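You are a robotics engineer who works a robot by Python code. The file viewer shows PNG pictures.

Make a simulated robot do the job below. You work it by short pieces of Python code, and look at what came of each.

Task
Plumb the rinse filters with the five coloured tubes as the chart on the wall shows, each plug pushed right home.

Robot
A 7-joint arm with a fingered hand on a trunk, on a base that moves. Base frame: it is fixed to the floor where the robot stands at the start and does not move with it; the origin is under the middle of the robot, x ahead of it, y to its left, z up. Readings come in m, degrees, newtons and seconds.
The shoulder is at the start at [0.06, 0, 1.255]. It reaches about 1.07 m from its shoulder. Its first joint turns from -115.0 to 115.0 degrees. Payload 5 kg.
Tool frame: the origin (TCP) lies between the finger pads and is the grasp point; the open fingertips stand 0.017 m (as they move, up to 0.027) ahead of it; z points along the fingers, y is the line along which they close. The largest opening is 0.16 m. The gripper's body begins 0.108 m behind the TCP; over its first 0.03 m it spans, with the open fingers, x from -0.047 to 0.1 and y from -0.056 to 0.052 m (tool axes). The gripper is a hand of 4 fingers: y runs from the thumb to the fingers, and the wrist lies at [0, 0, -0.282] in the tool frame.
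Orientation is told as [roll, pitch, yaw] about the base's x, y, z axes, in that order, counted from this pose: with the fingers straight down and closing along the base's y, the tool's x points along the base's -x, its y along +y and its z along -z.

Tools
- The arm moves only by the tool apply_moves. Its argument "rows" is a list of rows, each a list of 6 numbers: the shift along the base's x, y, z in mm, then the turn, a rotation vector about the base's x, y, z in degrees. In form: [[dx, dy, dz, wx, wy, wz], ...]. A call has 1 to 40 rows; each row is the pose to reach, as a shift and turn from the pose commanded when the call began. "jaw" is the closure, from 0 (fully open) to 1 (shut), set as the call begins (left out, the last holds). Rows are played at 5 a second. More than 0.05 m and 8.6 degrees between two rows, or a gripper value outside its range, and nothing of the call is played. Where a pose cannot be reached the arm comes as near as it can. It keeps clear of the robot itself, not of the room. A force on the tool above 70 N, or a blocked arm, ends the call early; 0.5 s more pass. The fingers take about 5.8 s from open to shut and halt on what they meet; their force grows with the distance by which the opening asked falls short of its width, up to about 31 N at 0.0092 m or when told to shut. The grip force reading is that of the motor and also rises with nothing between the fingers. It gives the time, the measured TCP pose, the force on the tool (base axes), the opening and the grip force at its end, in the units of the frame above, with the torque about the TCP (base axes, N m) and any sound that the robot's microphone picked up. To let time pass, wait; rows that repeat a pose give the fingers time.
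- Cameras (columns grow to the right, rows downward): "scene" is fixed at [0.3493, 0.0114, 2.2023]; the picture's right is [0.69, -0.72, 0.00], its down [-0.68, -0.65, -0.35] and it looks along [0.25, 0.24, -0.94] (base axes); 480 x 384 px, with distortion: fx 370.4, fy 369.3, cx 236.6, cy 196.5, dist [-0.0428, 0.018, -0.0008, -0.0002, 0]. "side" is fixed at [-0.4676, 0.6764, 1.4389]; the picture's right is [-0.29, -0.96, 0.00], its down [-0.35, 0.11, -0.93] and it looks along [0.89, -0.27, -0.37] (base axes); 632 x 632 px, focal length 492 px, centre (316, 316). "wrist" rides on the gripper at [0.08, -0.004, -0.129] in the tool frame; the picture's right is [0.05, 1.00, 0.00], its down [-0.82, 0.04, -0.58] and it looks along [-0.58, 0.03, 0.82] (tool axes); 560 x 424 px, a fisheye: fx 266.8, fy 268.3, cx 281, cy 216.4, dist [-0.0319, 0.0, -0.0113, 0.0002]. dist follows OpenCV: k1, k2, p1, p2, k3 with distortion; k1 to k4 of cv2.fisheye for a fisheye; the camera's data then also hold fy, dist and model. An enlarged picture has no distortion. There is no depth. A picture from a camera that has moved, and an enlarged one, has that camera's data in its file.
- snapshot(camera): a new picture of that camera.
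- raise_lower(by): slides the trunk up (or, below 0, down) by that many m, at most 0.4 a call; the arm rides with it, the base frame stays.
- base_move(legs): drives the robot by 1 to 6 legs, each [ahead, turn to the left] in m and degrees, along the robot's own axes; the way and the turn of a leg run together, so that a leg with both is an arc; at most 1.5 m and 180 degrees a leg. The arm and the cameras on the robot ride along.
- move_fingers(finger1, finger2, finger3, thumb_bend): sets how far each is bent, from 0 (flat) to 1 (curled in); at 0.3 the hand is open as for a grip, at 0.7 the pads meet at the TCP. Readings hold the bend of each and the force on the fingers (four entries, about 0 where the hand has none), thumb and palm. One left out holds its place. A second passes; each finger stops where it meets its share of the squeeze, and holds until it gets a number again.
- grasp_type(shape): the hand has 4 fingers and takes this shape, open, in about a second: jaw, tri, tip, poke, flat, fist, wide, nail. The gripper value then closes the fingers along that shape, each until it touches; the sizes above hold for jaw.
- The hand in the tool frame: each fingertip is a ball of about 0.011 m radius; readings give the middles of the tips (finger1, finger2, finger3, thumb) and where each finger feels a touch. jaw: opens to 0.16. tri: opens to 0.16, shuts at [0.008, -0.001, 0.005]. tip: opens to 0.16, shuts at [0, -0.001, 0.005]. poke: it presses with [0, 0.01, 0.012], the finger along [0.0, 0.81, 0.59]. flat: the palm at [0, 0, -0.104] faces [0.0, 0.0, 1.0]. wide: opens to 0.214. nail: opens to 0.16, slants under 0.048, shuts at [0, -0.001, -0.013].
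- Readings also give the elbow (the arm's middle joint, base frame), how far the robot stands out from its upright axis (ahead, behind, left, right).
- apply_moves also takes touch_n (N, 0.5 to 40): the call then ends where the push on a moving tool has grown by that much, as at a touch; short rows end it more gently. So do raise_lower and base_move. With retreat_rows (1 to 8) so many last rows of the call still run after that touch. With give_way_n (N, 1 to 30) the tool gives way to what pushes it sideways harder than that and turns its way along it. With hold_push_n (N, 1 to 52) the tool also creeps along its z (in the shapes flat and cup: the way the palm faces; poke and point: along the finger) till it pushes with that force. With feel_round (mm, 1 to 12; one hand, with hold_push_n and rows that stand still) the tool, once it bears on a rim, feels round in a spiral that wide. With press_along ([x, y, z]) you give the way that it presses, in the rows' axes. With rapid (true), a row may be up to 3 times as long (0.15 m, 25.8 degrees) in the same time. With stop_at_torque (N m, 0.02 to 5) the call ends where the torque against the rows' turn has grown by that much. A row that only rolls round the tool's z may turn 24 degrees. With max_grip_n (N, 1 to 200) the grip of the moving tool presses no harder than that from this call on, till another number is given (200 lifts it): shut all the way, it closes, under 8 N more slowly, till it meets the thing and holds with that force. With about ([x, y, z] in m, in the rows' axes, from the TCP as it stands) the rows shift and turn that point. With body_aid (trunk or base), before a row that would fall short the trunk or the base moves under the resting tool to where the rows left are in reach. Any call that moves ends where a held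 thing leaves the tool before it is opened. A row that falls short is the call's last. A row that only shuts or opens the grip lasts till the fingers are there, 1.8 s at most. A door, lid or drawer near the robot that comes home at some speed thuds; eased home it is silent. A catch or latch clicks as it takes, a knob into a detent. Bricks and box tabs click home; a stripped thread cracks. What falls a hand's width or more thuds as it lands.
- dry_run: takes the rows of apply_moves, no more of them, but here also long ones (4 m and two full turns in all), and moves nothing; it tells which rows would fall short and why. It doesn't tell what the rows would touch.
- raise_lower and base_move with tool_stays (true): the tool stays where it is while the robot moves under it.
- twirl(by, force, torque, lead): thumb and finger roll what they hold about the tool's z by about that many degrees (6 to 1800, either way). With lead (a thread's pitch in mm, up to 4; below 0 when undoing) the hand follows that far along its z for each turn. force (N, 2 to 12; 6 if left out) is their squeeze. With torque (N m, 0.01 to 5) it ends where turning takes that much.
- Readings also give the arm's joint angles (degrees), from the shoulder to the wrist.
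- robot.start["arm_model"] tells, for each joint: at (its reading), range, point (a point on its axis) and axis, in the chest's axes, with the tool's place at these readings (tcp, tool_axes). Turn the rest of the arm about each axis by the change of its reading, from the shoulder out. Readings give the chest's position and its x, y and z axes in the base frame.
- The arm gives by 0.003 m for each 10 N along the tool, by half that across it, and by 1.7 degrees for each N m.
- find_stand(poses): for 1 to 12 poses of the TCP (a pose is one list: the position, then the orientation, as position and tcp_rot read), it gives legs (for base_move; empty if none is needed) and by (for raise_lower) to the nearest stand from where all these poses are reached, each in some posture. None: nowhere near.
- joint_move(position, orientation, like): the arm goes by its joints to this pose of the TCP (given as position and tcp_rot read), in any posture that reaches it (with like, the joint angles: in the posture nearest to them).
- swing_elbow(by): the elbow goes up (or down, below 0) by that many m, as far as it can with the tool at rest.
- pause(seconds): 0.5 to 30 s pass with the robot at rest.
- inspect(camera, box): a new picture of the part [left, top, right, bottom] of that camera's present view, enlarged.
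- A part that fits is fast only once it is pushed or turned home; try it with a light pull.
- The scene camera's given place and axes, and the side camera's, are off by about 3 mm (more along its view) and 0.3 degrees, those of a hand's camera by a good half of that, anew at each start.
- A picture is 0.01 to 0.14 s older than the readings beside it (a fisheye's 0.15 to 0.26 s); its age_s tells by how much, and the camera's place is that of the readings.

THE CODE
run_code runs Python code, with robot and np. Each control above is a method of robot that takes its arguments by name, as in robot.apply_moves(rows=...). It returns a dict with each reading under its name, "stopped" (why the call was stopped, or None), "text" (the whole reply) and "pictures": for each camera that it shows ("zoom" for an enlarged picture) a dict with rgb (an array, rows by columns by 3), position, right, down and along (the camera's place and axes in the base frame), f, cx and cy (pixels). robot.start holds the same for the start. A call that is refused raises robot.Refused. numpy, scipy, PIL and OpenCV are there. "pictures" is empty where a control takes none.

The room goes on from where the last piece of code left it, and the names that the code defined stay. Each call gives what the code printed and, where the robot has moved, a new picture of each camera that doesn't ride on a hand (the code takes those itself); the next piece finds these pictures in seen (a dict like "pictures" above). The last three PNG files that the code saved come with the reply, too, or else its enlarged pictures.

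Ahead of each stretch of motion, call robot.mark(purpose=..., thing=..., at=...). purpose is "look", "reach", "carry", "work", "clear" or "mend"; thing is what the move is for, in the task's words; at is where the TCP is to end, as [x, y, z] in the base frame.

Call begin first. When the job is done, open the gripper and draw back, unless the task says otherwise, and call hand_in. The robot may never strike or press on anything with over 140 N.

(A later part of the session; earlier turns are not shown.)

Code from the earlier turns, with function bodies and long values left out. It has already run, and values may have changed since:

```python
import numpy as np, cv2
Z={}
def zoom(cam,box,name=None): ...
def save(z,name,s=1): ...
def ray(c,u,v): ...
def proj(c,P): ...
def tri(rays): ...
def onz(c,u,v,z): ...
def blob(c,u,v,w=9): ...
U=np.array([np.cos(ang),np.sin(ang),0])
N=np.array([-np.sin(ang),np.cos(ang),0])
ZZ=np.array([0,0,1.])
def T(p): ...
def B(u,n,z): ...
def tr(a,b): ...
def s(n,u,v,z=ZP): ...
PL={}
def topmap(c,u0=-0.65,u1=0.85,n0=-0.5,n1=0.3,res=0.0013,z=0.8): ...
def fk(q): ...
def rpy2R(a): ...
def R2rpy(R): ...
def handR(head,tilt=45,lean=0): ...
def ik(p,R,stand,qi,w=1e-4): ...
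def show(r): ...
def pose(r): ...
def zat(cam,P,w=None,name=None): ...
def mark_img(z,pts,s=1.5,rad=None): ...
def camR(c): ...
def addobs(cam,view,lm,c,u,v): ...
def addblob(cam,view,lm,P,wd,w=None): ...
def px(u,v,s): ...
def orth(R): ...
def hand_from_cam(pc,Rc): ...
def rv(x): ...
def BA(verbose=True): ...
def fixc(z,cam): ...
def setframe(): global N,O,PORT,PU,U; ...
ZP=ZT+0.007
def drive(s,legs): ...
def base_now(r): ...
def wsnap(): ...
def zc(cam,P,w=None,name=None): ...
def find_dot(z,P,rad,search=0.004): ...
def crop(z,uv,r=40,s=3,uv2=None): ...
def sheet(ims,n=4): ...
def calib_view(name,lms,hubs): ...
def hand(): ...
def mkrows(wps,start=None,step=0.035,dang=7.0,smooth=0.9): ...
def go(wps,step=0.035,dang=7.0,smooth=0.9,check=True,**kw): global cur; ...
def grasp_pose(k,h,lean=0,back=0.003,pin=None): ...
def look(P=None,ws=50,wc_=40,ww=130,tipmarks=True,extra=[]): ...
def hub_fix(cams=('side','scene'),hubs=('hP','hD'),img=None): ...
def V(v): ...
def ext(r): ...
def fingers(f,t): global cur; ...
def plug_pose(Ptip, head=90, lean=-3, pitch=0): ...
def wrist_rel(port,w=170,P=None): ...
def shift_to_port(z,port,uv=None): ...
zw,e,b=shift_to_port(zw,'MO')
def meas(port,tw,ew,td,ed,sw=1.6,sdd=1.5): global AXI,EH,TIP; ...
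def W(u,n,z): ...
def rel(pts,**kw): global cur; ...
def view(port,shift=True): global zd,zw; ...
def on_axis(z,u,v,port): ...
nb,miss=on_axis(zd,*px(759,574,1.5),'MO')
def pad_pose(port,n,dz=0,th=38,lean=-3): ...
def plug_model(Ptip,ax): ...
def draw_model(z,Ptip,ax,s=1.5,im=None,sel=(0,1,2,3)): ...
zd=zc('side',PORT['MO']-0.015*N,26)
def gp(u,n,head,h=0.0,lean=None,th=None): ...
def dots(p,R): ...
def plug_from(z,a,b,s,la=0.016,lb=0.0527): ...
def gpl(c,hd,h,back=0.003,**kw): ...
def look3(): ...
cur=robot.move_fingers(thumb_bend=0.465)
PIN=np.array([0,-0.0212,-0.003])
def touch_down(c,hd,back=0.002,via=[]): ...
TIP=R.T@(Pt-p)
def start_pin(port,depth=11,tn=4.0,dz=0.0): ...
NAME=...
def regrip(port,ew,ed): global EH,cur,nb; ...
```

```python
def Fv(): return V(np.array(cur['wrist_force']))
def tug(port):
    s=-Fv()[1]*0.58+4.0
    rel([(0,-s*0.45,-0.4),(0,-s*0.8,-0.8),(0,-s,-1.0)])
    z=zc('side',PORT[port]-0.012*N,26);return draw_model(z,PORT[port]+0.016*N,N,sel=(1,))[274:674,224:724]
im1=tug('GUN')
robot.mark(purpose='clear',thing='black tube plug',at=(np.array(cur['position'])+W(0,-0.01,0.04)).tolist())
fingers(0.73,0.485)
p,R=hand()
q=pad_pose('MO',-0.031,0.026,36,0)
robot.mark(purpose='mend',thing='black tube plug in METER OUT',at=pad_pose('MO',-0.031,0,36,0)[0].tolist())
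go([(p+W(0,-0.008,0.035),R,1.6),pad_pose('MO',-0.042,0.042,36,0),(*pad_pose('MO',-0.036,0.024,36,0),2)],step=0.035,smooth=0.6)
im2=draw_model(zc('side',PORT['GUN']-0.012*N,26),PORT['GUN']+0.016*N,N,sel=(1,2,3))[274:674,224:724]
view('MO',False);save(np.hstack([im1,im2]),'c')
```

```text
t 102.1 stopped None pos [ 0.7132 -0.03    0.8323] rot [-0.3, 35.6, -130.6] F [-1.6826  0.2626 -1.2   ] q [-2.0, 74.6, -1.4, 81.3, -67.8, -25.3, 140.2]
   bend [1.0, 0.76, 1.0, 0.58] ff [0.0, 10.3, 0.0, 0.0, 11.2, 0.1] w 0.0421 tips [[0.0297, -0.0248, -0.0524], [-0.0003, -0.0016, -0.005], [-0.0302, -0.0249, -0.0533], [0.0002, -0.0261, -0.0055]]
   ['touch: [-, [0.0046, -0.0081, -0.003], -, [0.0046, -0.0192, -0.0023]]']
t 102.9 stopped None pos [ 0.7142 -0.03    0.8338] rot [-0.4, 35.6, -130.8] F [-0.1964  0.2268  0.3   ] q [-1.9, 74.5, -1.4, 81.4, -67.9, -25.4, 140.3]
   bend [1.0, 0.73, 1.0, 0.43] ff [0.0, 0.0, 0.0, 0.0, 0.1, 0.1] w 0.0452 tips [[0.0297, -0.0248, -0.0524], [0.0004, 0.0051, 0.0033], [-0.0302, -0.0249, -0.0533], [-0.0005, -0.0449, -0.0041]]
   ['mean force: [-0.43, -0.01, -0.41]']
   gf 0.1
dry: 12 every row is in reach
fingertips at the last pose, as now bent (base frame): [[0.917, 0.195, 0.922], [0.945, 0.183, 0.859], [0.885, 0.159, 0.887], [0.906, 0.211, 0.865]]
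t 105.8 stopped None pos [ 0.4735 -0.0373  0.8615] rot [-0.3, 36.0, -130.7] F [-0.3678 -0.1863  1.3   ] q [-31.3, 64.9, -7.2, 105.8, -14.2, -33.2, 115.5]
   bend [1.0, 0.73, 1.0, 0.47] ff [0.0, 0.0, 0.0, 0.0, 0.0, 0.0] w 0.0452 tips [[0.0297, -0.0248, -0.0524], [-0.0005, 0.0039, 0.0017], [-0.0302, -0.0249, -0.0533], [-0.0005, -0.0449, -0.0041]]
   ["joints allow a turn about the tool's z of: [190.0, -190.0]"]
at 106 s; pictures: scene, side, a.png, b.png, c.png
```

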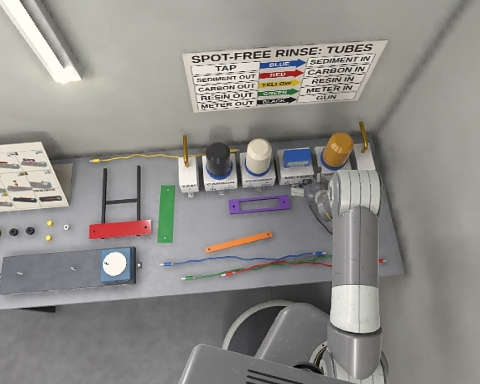

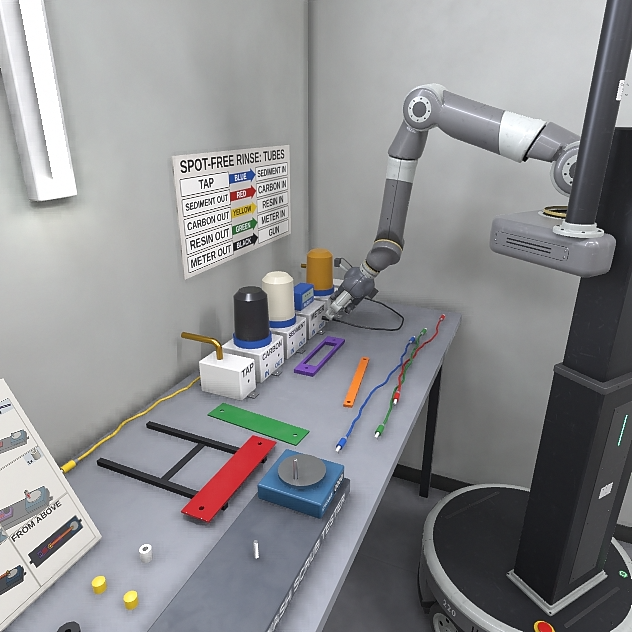

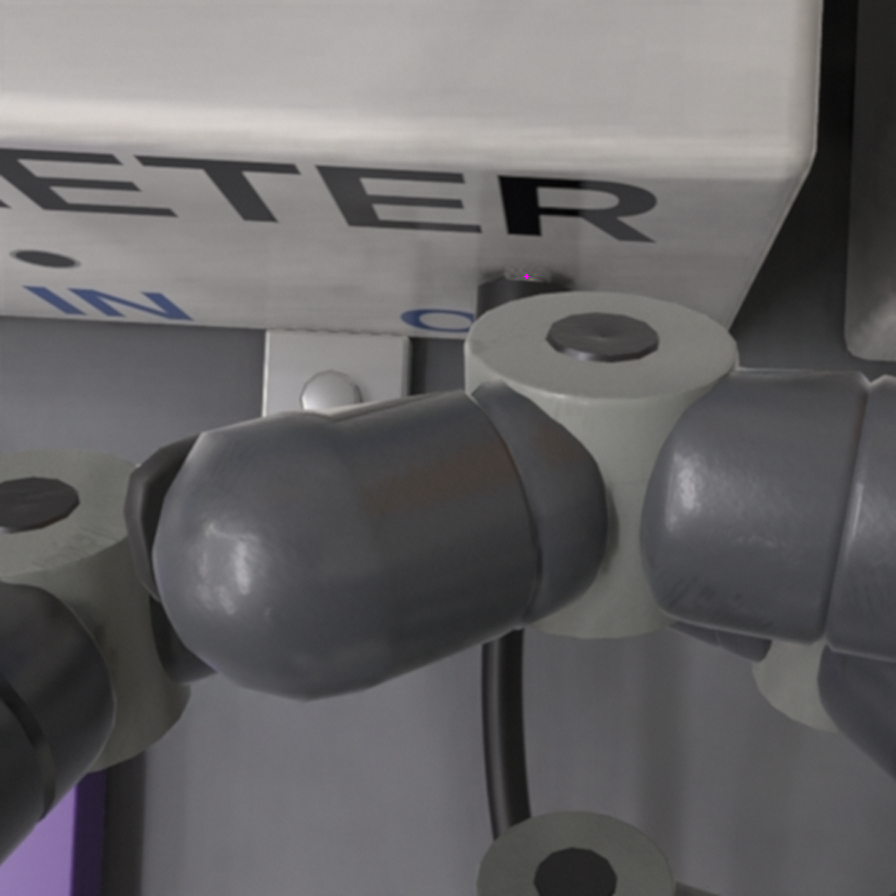

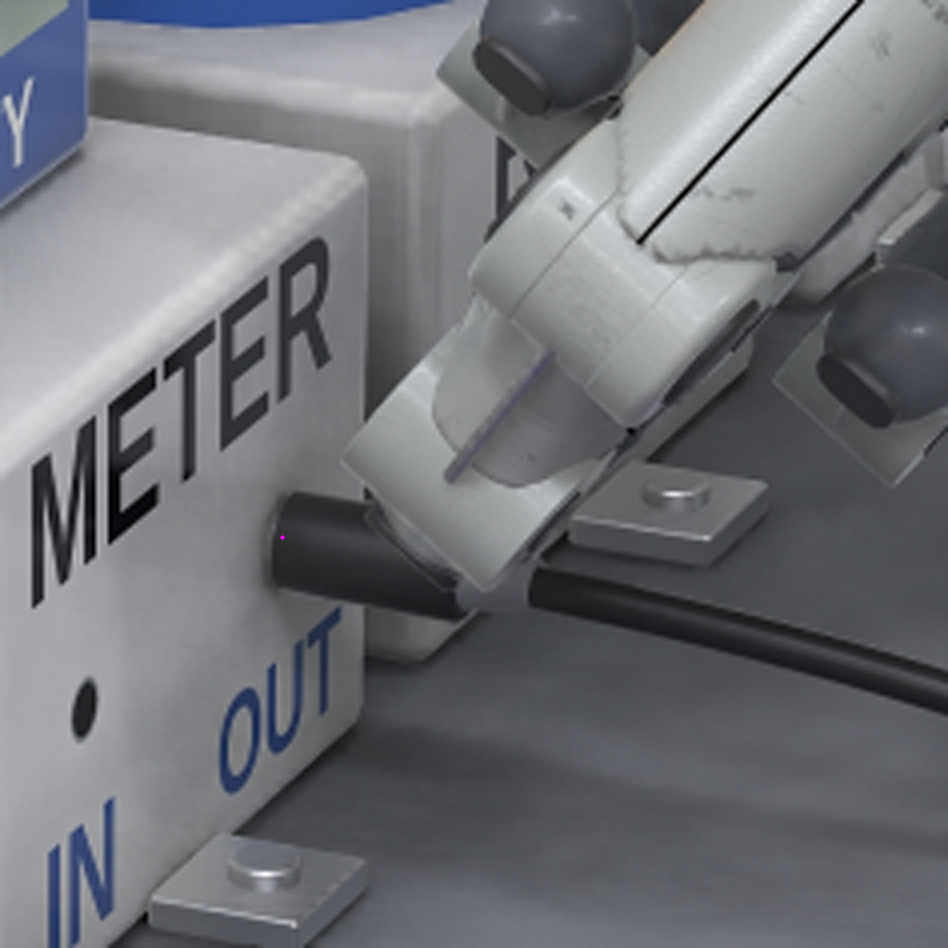

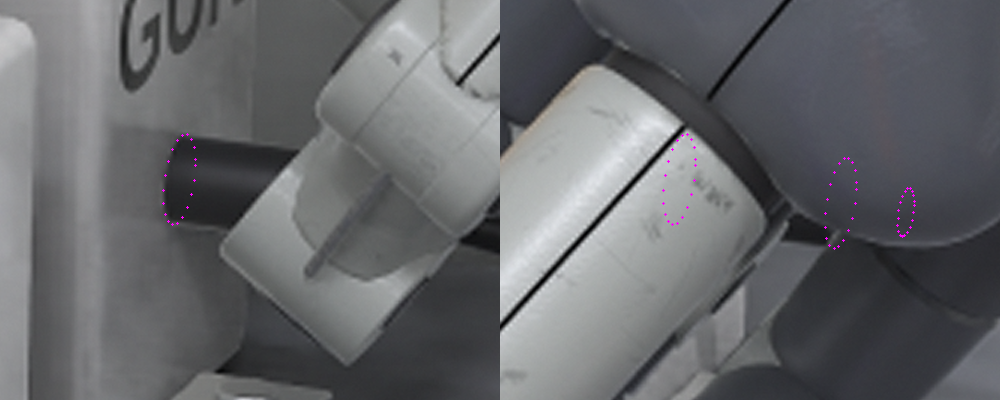

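```python
def locate(port):
    global EH
    z=zc('wrist',PORT[port],70);b=find_dot(z,PORT[port],0.0035,0.004);_,EH,b=shift_to_port(z,port,b);print('hand err',V(EH)*1e3,np.array(b));return crop(z,b,60,2)
im=locate('MI')
go([pad_pose('MO',-0.030,0.0,36,0)],step=0.01,check=False)
fingers(0.785,0.59)
robot.mark(purpose='work',thing='black tube plug into METER OUT',at=(np.array(cur['position'])+0.004*N).tolist())
rel([(0,5,0.3),(0,9,0.6),(0,12.5,0.8),(0,15,1)],touch_n=32)
view('MO',False);save(draw_model(zd,PORT['MO']+0.016*N,N,sel=(1,)),'b')
```

```text
hand err [-0.2562  0.9586  0.382 ] [ 318.6222  316.2698 1080.7404]
t 107.2 stopped None pos [ 0.4751 -0.0288  0.8371] rot [-0.3, 36.2, -131.3] F [ 0.4785 -0.247  -0.2   ] q [-31.7, 68.9, -7.6, 101.8, -13.7, -33.2, 116.4]
   bend [1.0, 0.73, 1.0, 0.47] ff [0.1, 0.0, 0.1, 0.0, 0.1, 0.0] w 0.0452 tips [[0.0297, -0.0248, -0.0524], [-0.0005, 0.0039, 0.0017], [-0.0302, -0.0249, -0.0533], [-0.0005, -0.0449, -0.0041]]
   ["joints allow a turn about the tool's z of: [190.0, -180.0]"]
t 108.4 stopped None pos [ 0.4711 -0.0305  0.8372] rot [-0.3, 36.0, -131.0] F [-6.0109 -1.7662  1.6   ] q [-31.9, 68.8, -7.5, 102.0, -13.7, -33.4, 116.4]
   bend [1.0, 0.74, 1.0, 0.6] ff [0.0, 12.0, 0.0, 0.0, 20.3, 0.1] w 0.0442 tips [[0.0297, -0.0248, -0.0524], [0.0003, 0.0038, -0.0014], [-0.0302, -0.0249, -0.0533], [0.0004, -0.026, -0.0028]]
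   ['mean force: [-3.29, 1.16, 0.24]', 'touch: [-, [0.0028, -0.0024, 0.0005], -, [0.002, -0.0173, -0.001]]']
   gf 16.3
t 109.7 stopped None pos [ 0.4742 -0.0212  0.838 ] rot [-0.4, 35.9, -130.9] F [-2.7686 -7.9539  1.    ] q [-31.4, 69.1, -7.0, 100.1, -15.2, -31.3, 116.2]
   bend [1.0, 0.75, 1.0, 0.58] ff [0.0, 8.9, 0.0, 0.0, 12.1, 0.0] w 0.0436 tips [[0.0297, -0.0248, -0.0524], [0.0008, 0.0011, -0.003], [-0.0302, -0.0249, -0.0533], [-0.0013, -0.0309, -0.0033]]
   ['touch: [-, [-0.0012, -0.0061, -0.0039], -, [0.0003, -0.0204, -0.002]]']
at 110 s; pictures: scene, side, a.png, b.png
```

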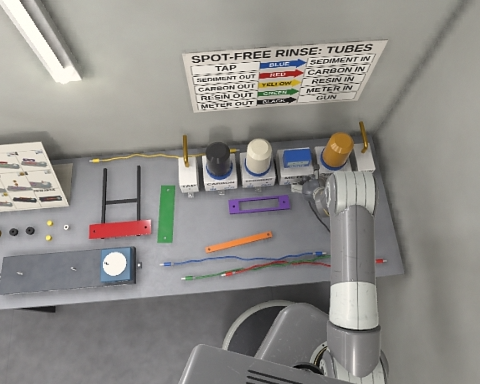

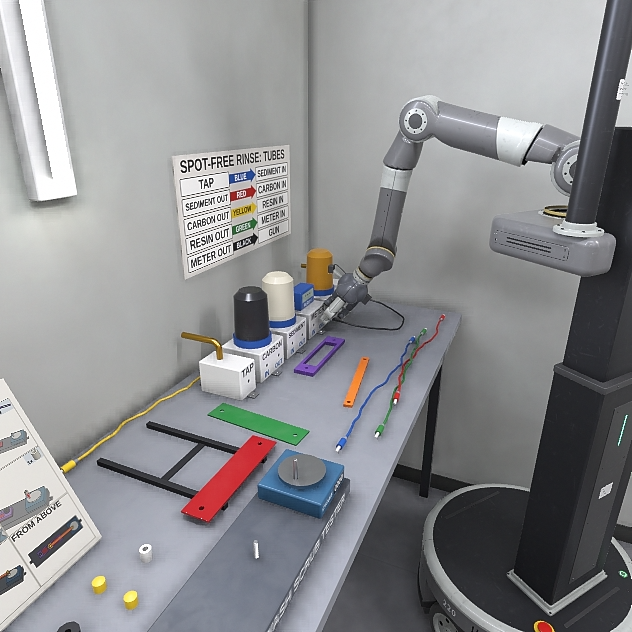

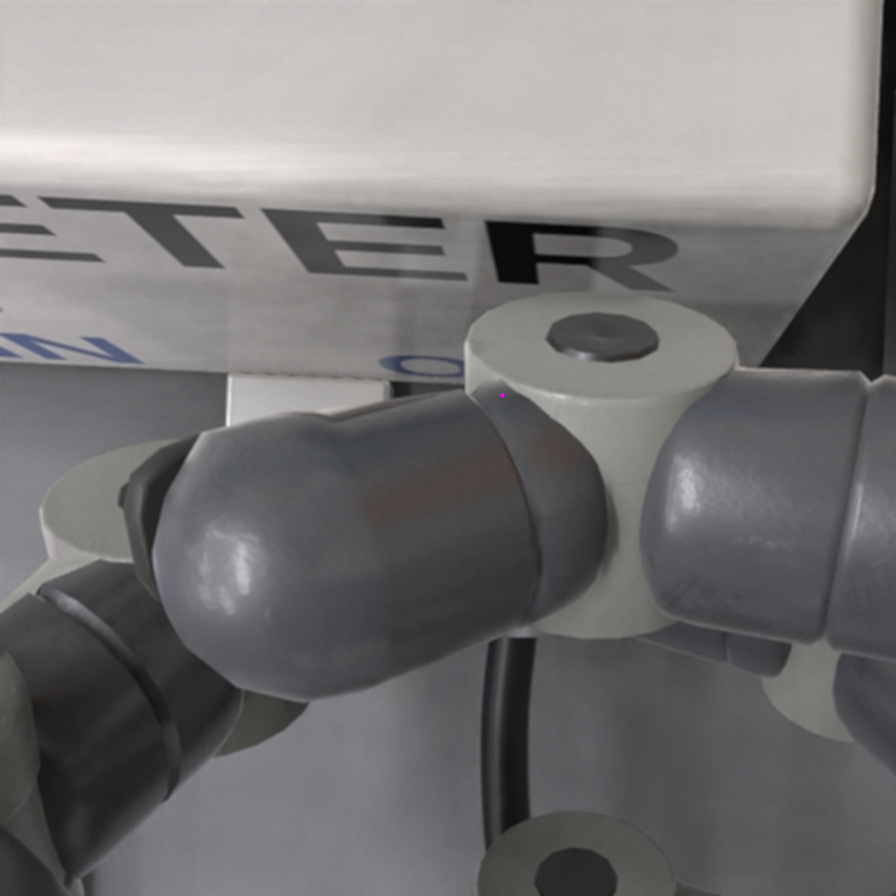

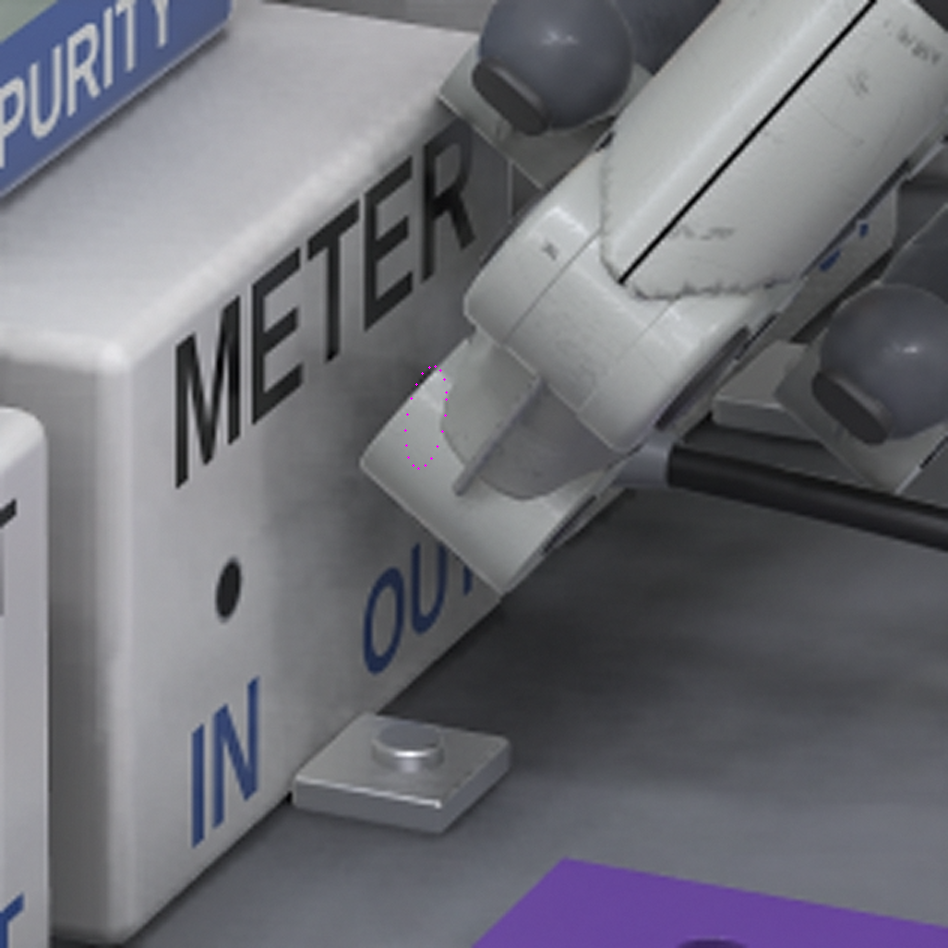

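```python
print(on_axis(zd,*px(675,467,1.5),'MO'))
PAD=np.array([0,-0.0135,-0.0035])
robot.mark(purpose='mend',thing='black tube plug in METER OUT',at=pad_pose('MO',-0.034,-0.0015,36,0)[0].tolist())
rel([(0,-4,0)])
fingers(0.735,0.495)
rel([(-1,-8,-1.5),(-1.7,-15,-2.5)])
fingers(0.79,0.595)
view('MO',False);save(draw_model(zd,PORT['MO']+0.016*N,N,sel=(1,)),'b')
```

```text
(np.float64(-0.03674987821697541), np.float64(0.0011370667545069152))
t 110.5 stopped None pos [ 0.4741 -0.0156  0.8401] rot [-0.4, 36.1, -131.1] F [-1.3256 -1.6772 -0.8   ] q [-31.5, 69.2, -7.0, 99.8, -14.7, -31.2, 116.1]
   bend [1.0, 0.76, 1.0, 0.42] ff [0.0, 12.7, 0.1, 0.1, 14.6, 0.1] w 0.0431 tips [[0.0297, -0.0248, -0.0524], [-0.0001, 0.0, -0.0051], [-0.0302, -0.0249, -0.0533], [-0.0003, -0.0315, -0.0034]]
   ['touch: [-, [-0.0015, -0.0074, -0.0038], -, [0.0005, -0.0205, -0.0034]]']
t 111.8 stopped None pos [ 0.4759 -0.0175  0.8378] rot [-0.3, 36.1, -131.3] F [-1.441  -0.3219 -0.3   ] q [-31.4, 69.2, -7.0, 99.8, -14.7, -31.2, 116.1]
   bend [1.0, 0.73, 1.0, 0.45] ff [0.0, 0.0, 0.0, 0.0, 0.0, 0.1] w 0.0457 tips [[0.0297, -0.0248, -0.0524], [0.0004, 0.0045, 0.002], [-0.0302, -0.0249, -0.0533], [-0.0007, -0.042, -0.0022]]
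   ['mean force: [-0.67, 0.03, 0.34]']
   gf 0.0
t 112.5 stopped None pos [ 0.474  -0.0323  0.8365] rot [-0.3, 36.1, -131.3] F [ 0.4684 -0.3881  0.2   ] q [-31.6, 68.9, -7.3, 102.3, -12.7, -33.7, 115.5]
   bend [1.0, 0.73, 1.0, 0.44] ff [0.0, 0.0, 0.0, 0.1, 0.0, 0.1] w 0.0468 tips [[0.0297, -0.0248, -0.0524], [0.0004, 0.0045, 0.002], [-0.0302, -0.0249, -0.0533], [-0.0007, -0.0427, -0.0021]]
t 113.8 stopped None pos [ 0.4733 -0.032   0.8344] rot [-0.2, 36.0, -131.0] F [-3.8335  0.9132  0.2   ] q [-31.7, 69.0, -7.3, 102.2, -12.7, -33.7, 115.4]
   bend [1.0, 0.76, 1.0, 0.42] ff [0.1, 8.6, 0.0, 0.1, 11.9, 0.0] w 0.0434 tips [[0.0297, -0.0248, -0.0524], [-0.0002, -0.0008, -0.0025], [-0.0302, -0.0249, -0.0533], [-0.0003, -0.0273, -0.0045]]
   ['mean force: [-0.4, 0.66, -0.02]', 'touch: [-, [0.0021, -0.0093, -0.0044], -, [0.0039, -0.018, -0.0034]]']
   gf 10.7
at 114 s; pictures: scene, side, a.png, b.png
```

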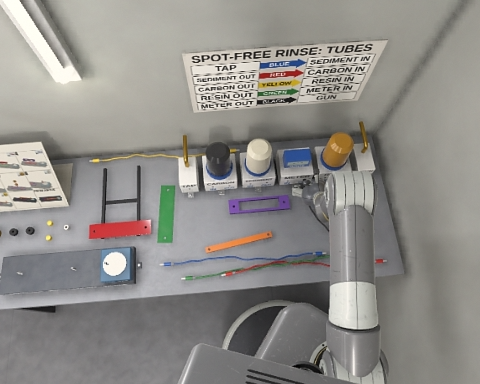

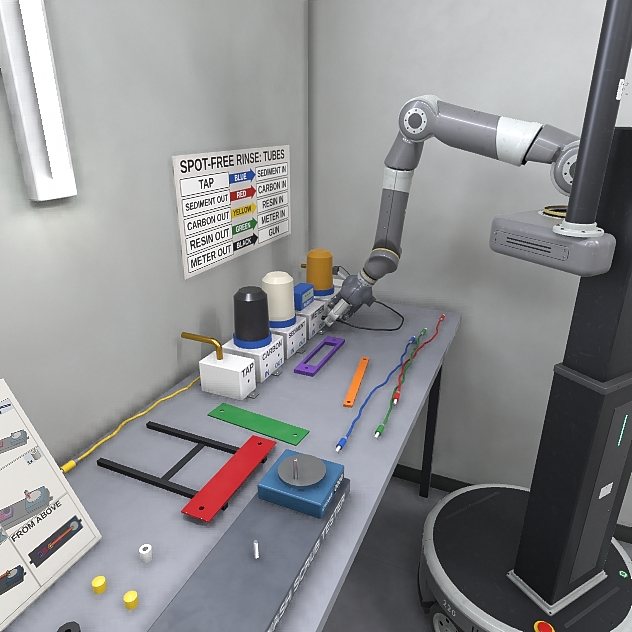

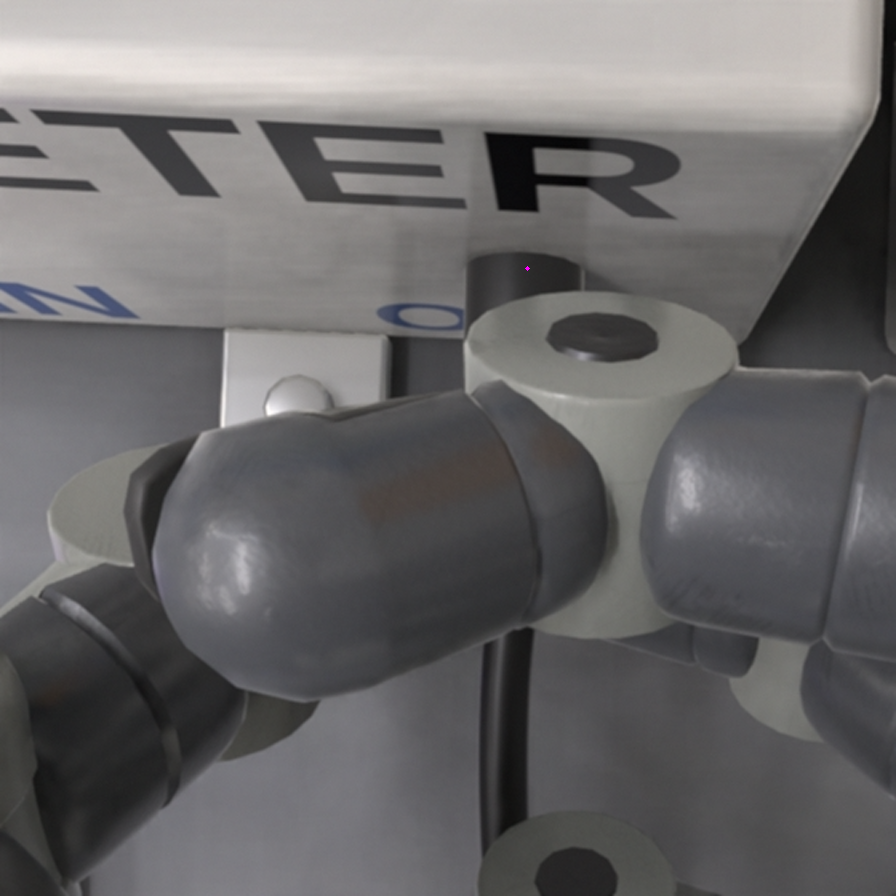

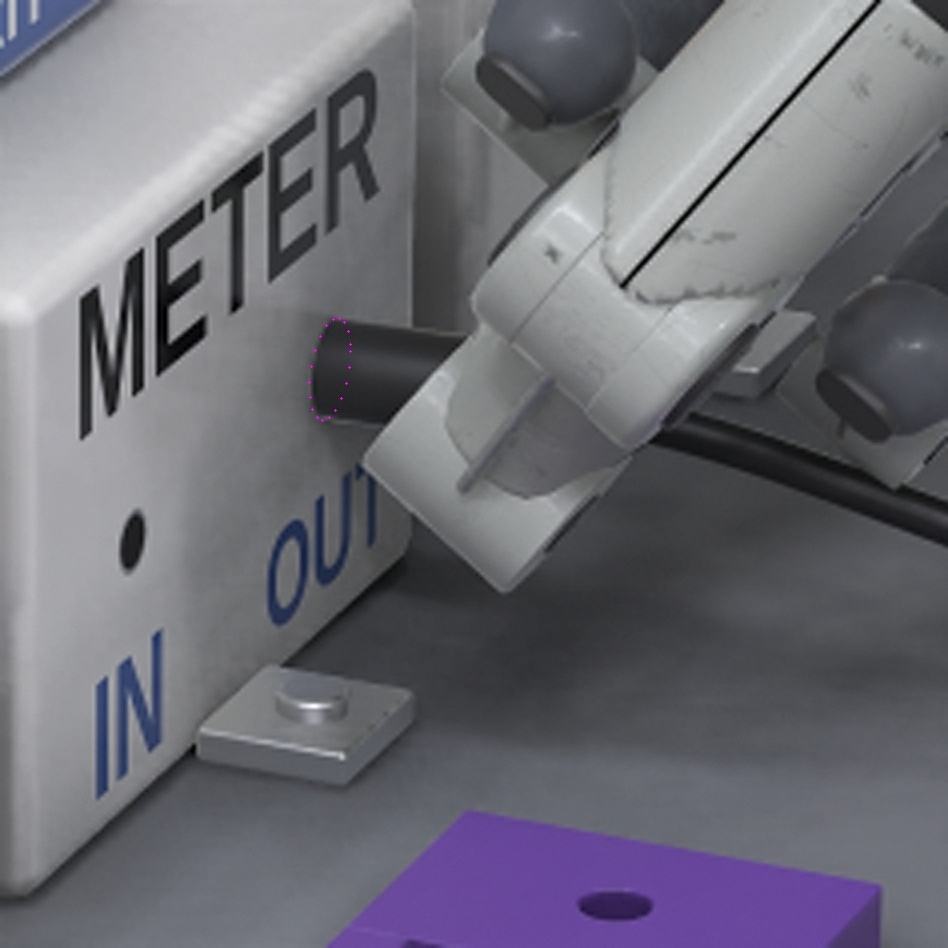

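```python
robot.mark(purpose='work',thing='black tube plug into METER OUT',at=(np.array(cur['position'])+0.004*N).tolist())
rel([(-0.6,5,0.3),(-1,10,0.6),(-1,14,0.8),(-1,16.5,1)],touch_n=30)
def tug(port):
    s=-Fv()[1]*0.58+8.0
    rel([(0,-s*0.45,-0.4),(0,-s*0.8,-0.8),(0,-s,-1.0)])
    z=zc('side',PORT[port]-0.012*N,26);return draw_model(z,PORT[port]+0.016*N,N,sel=(1,))[274:674,224:724]
im0=draw_model(zc('side',PORT['MO']-0.012*N,26),PORT['MO']+0.016*N,N,sel=(1,))[274:674,224:724]
im1=tug('MO');save(np.hstack([im0,im1]),'c')
```

```text
t 115.0 stopped None pos [ 0.4695 -0.0303  0.8329] rot [-0.2, 35.4, -130.7] F [ -7.7625 -26.1693   0.6   ] q [-32.1, 69.3, -7.7, 101.1, -15.0, -32.3, 116.9]
   bend [1.0, 0.75, 1.0, 0.6] ff [0.0, 10.4, 0.1, 0.0, 24.6, 0.0] w 0.0419 tips [[0.0297, -0.0248, -0.0524], [0.0002, 0.0005, -0.0038], [-0.0302, -0.0249, -0.0533], [-0.0001, -0.024, -0.0056]]
   ['touch: [-, [0.0035, -0.0061, -0.0044], -, [0.0052, -0.0166, -0.0025]]']
t 115.9 stopped None pos [ 0.4694 -0.0327  0.8367] rot [-0.2, 36.2, -130.8] F [-4.3748  9.1756  0.6   ] q [-32.4, 68.9, -8.0, 102.8, -12.5, -34.6, 116.1]
   bend [1.0, 0.75, 1.0, 0.6] ff [0.0, 5.3, 0.1, 0.1, 8.9, 0.0] w 0.0426 tips [[0.0297, -0.0248, -0.0524], [0.0006, 0.0018, -0.0031], [-0.0302, -0.0249, -0.0533], [0.0, -0.0241, -0.0041]]
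   ['touch: [-, [0.0005, -0.0059, -0.0044], -, [0.003, -0.0139, -0.0049]]']
at 116 s; pictures: scene, side, c.png
```

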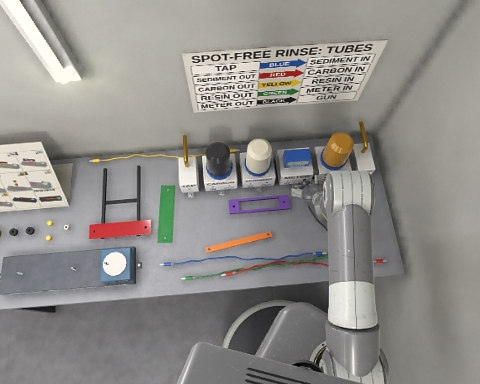

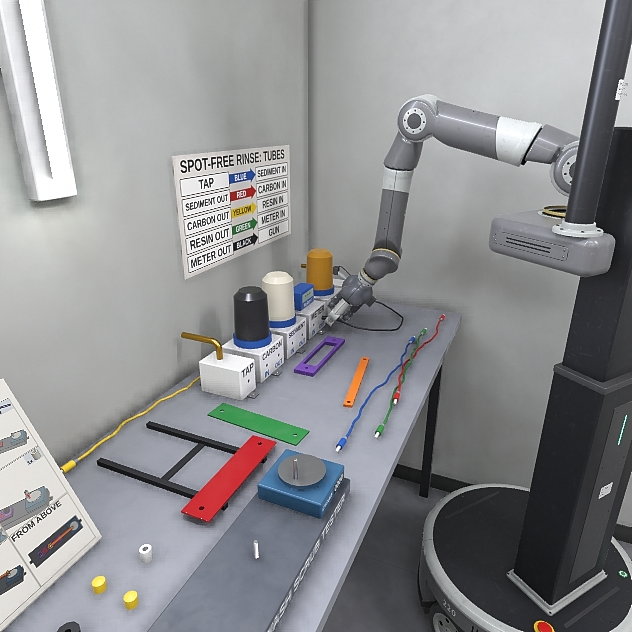

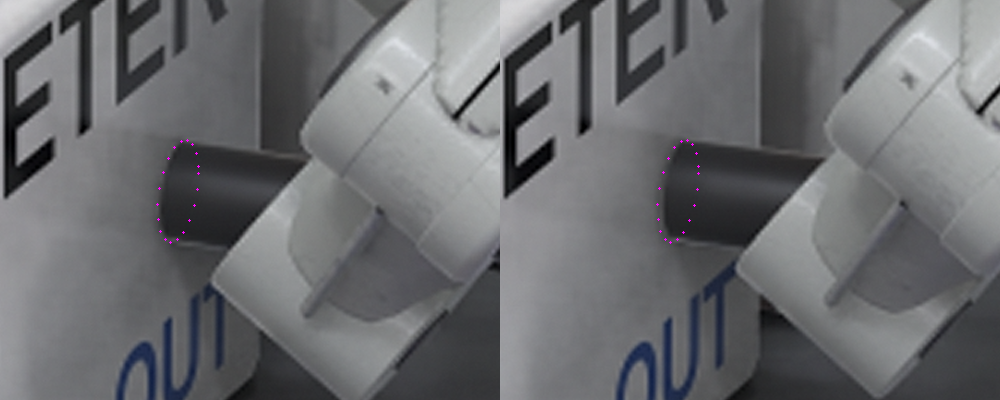

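```python
def wsnap():
    r=robot.snapshot(camera='wrist')
    if 'heard' in r['text']: print('HEARD',r['text'])
    return r['pictures']['wrist']
def hover_look():
    p,R=hand();P=p+R@PIN-0.02*ZZ
    save(mark_img(zc('scene',P,40,'ls'),[],2),'a')
    save(mark_img(zc('wrist',P,170,'lw'),[],1.6),'b')
robot.mark(purpose='clear',thing='black tube plug',at=(np.array(cur['position'])+W(0,-0.01,0.04)).tolist())
fingers(0.725,0.48)
c,hd=PL['blueL'];p,R=hand()
robot.mark(purpose='reach',thing='blue tube plug',at=gpl(c,hd,0)[0].tolist())
go([(p+W(0,-0.008,0.035),R,1.8),gp(0.30,-0.15,115,0.12),gp(-0.05,-0.275,172,0.075),(*gpl(c,hd,0.017,0.003),1.6)],step=0.042,dang=7.5,smooth=0.7)
fingers(0.755,0.48)
hover_look()
save(mark_img(zc('side',(PORT['GUN']+PORT['MO'])/2-0.02*N,50),[],1.5),'c')
```

```text
t 117.2 stopped None pos [ 0.4735 -0.0395  0.8352] rot [-0.2, 35.8, -131.1] F [-0.4232  0.0304 -0.5   ] q [-32.3, 68.7, -8.0, 103.5, -12.5, -34.8, 116.1]
   bend [1.0, 0.72, 1.0, 0.43] ff [0.0, 0.0, 0.0, 0.0, 0.0, 0.0] w 0.0475 tips [[0.0297, -0.0248, -0.0524], [0.0, 0.0082, 0.0044], [-0.0302, -0.0249, -0.0533], [0.0006, -0.0444, -0.0012]]
   ['mean force: [0.49, 1.92, -0.08]']
   gf 0.3
dry: 20 every row is in reach
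fingertips at the last pose, as now bent (base frame): [[0.348, 0.367, 0.89], [0.361, 0.395, 0.825], [0.384, 0.333, 0.855], [0.33, 0.355, 0.832]]
t 121.8 stopped None pos [-0.0967 -0.2624  0.8278] rot [-3.3, 36.1, -43.6] F [-0.2268 -0.1964 -0.6   ] q [-61.8, 72.5, 14.0, 95.0, -75.1, -22.5, 117.8]
   bend [1.0, 0.72, 1.0, 0.43] ff [0.0, 0.0, 0.0, 0.0, 0.1, 0.1] w 0.0475 tips [[0.0297, -0.0248, -0.0524], [-0.0002, 0.0054, 0.0037], [-0.0302, -0.0249, -0.0533], [0.0006, -0.0444, -0.0012]]
   ["joints allow a turn about the tool's z of: [320.0, -260.0]"]
t 122.7 stopped None pos [-0.0966 -0.2623  0.8278] rot [-3.3, 36.1, -43.6] F [0.5393 0.5993 0.1   ] q [-61.8, 72.5, 14.0, 95.1, -75.0, -22.5, 117.7]
   bend [1.0, 0.75, 1.0, 0.43] ff [0.1, 0.0, 0.0, 0.1, 0.0, 0.1] w 0.0475 tips [[0.0297, -0.0248, -0.0524], [0.0003, 0.0002, -0.0012], [-0.0302, -0.0249, -0.0533], [0.0006, -0.0444, -0.0012]]
   ['mean force: [0.29, 0.14, -0.16]']
   gf 0.0
at 123 s; pictures: scene, side, a.png, b.png, c.png
```

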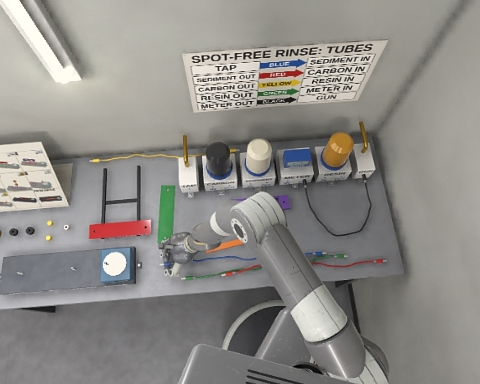

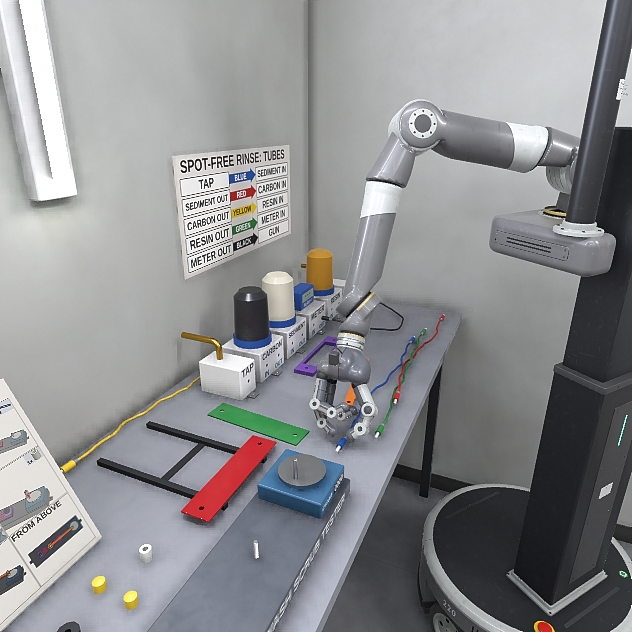

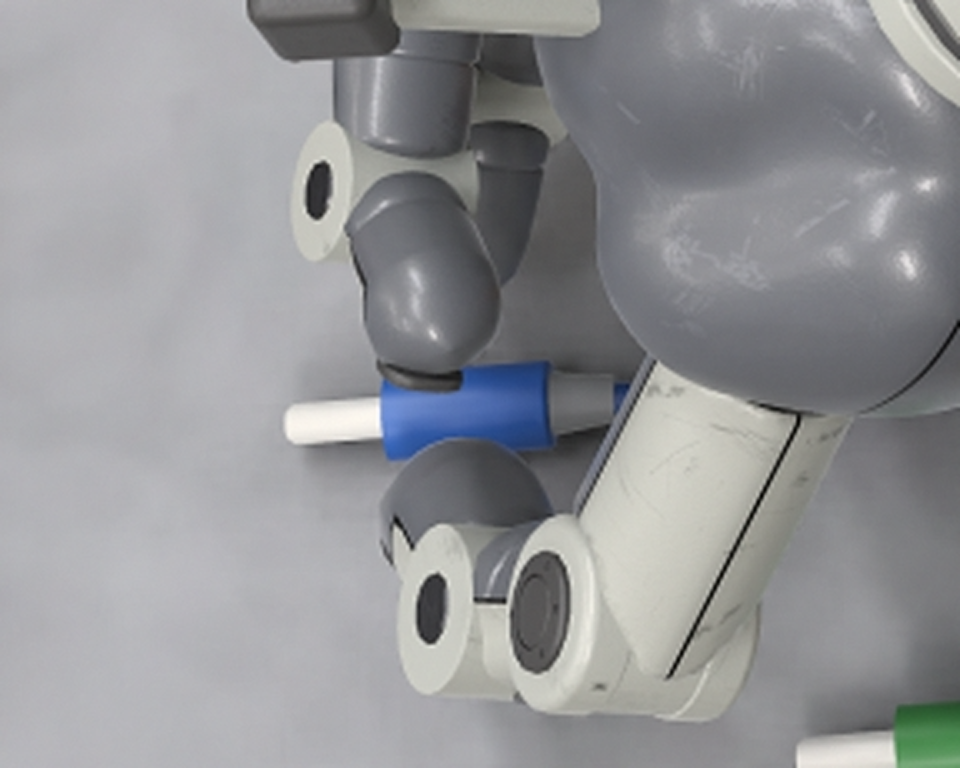

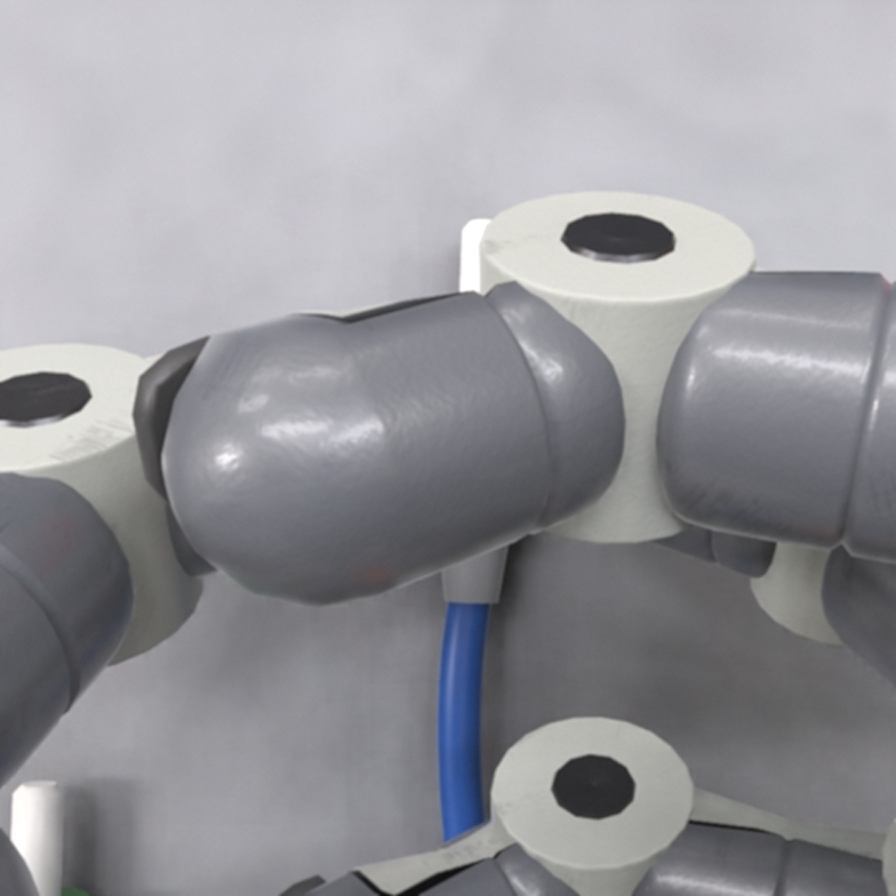

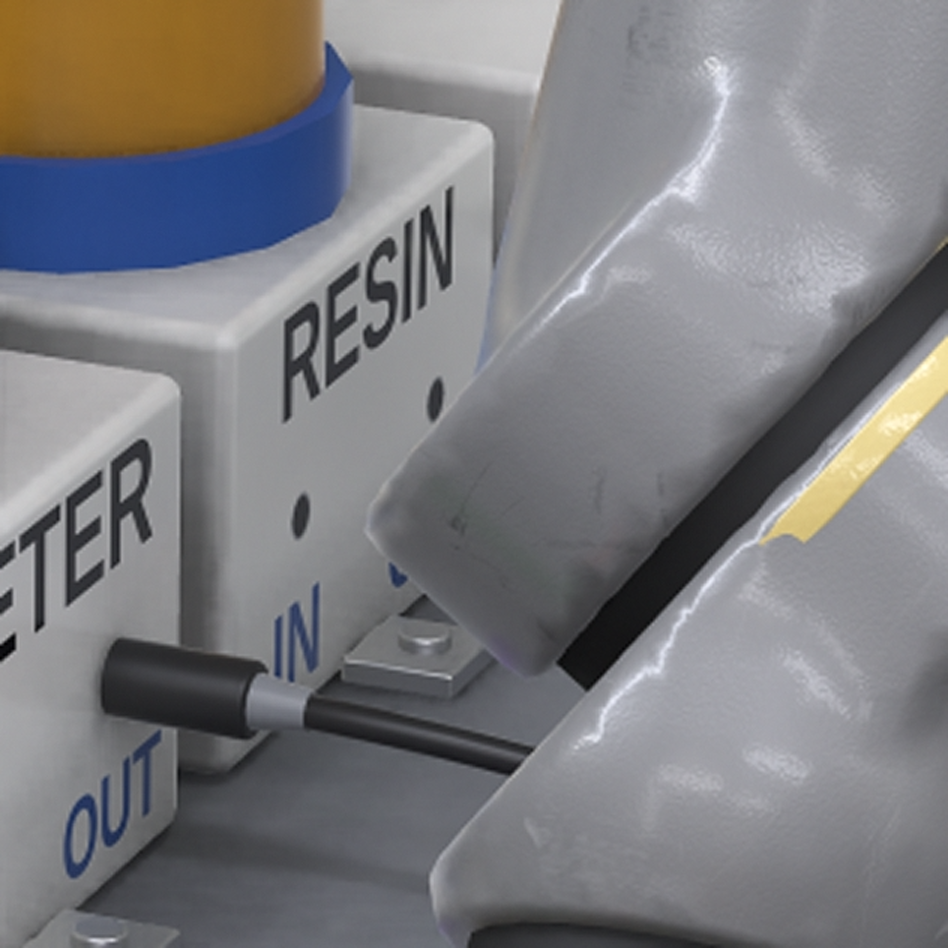

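```python
PIN=np.array([0,-0.0198,-0.003])
def pick(ew,hd,thing,dz=0.0):
    e=T(onz(Z['lw'],*px(*ew,1.6),ZP));a=np.radians(hd);c=e+0.0235*np.array([np.cos(a),np.sin(a),0]);print('centre by wrist',c)
    robot.mark(purpose='reach',thing=thing,at=gpl(c,hd,0,0.001)[0].tolist())
    go([gpl(c,hd,0.006,0.001),(*gpl(c,hd,-0.0022+dz,0.001),1.4)],step=0.005,smooth=0.5,check=False,touch_n=11);ext(cur)
    if Fv()[2]<2.5:
        rel([(0,0,-(5.5-Fv()[2])*0.55)])
    fingers(0.79,0.555)
    return min(cur['finger forces'][1],cur['finger forces'][4])>4
print(c,V(hub_fix()[0])*1e3)
ok=pick((470,603),hd,'blue tube plug');look3()
```

```text
[-0.1006 -0.2856  0.8065] [ 2.7337 -0.8859 -0.3453]
centre by wrist [-0.101  -0.2849  0.8065]
t 124.6 stopped None pos [-0.103  -0.2665  0.8107] rot [-3.6, 35.7, -43.9] F [ 1.7379 -0.4792  5.7   ] q [-63.5, 74.8, 13.2, 92.7, -74.8, -22.6, 118.6]
   bend [1.0, 0.75, 1.0, 0.46] ff [0.1, 2.8, 0.0, 0.0, 3.0, 0.1] w 0.0455 tips [[0.0297, -0.0248, -0.0524], [0.0, 0.0001, -0.0017], [-0.0302, -0.0249, -0.0533], [0.0, -0.043, -0.0033]]
   ['touch: [-, [-0.0054, -0.0046, 0.0102], -, [-0.0076, -0.0401, 0.0118]]', "joints allow a turn about the tool's z of: [250.0, -240.0]"]
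   ['touch: [-, [-0.0054, -0.0046, 0.0102], -, [-0.0076, -0.0401, 0.0118]]']
t 125.7 stopped None pos [-0.1038 -0.2677  0.8116] rot [-3.6, 35.7, -43.9] F [ 1.0576 -1.0684  4.9   ] q [-63.6, 74.8, 13.3, 92.7, -74.6, -22.6, 118.4]
   bend [1.0, 0.77, 1.0, 0.55] ff [0.0, 8.4, 0.0, 0.0, 12.7, 0.0] w 0.0427 tips [[0.0297, -0.0248, -0.0524], [-0.0002, -0.0039, -0.0059], [-0.0302, -0.0249, -0.0533], [0.0001, -0.0321, -0.006]]
   ['mean force: [-0.77, -1.01, 4.84]', 'touch: [-, [-0.0018, -0.0108, 0.003], -, [-0.0039, -0.0252, 0.0027]]']
   gf 11.3
at 126 s; pictures: scene, side, a.png, b.png, c.png
```

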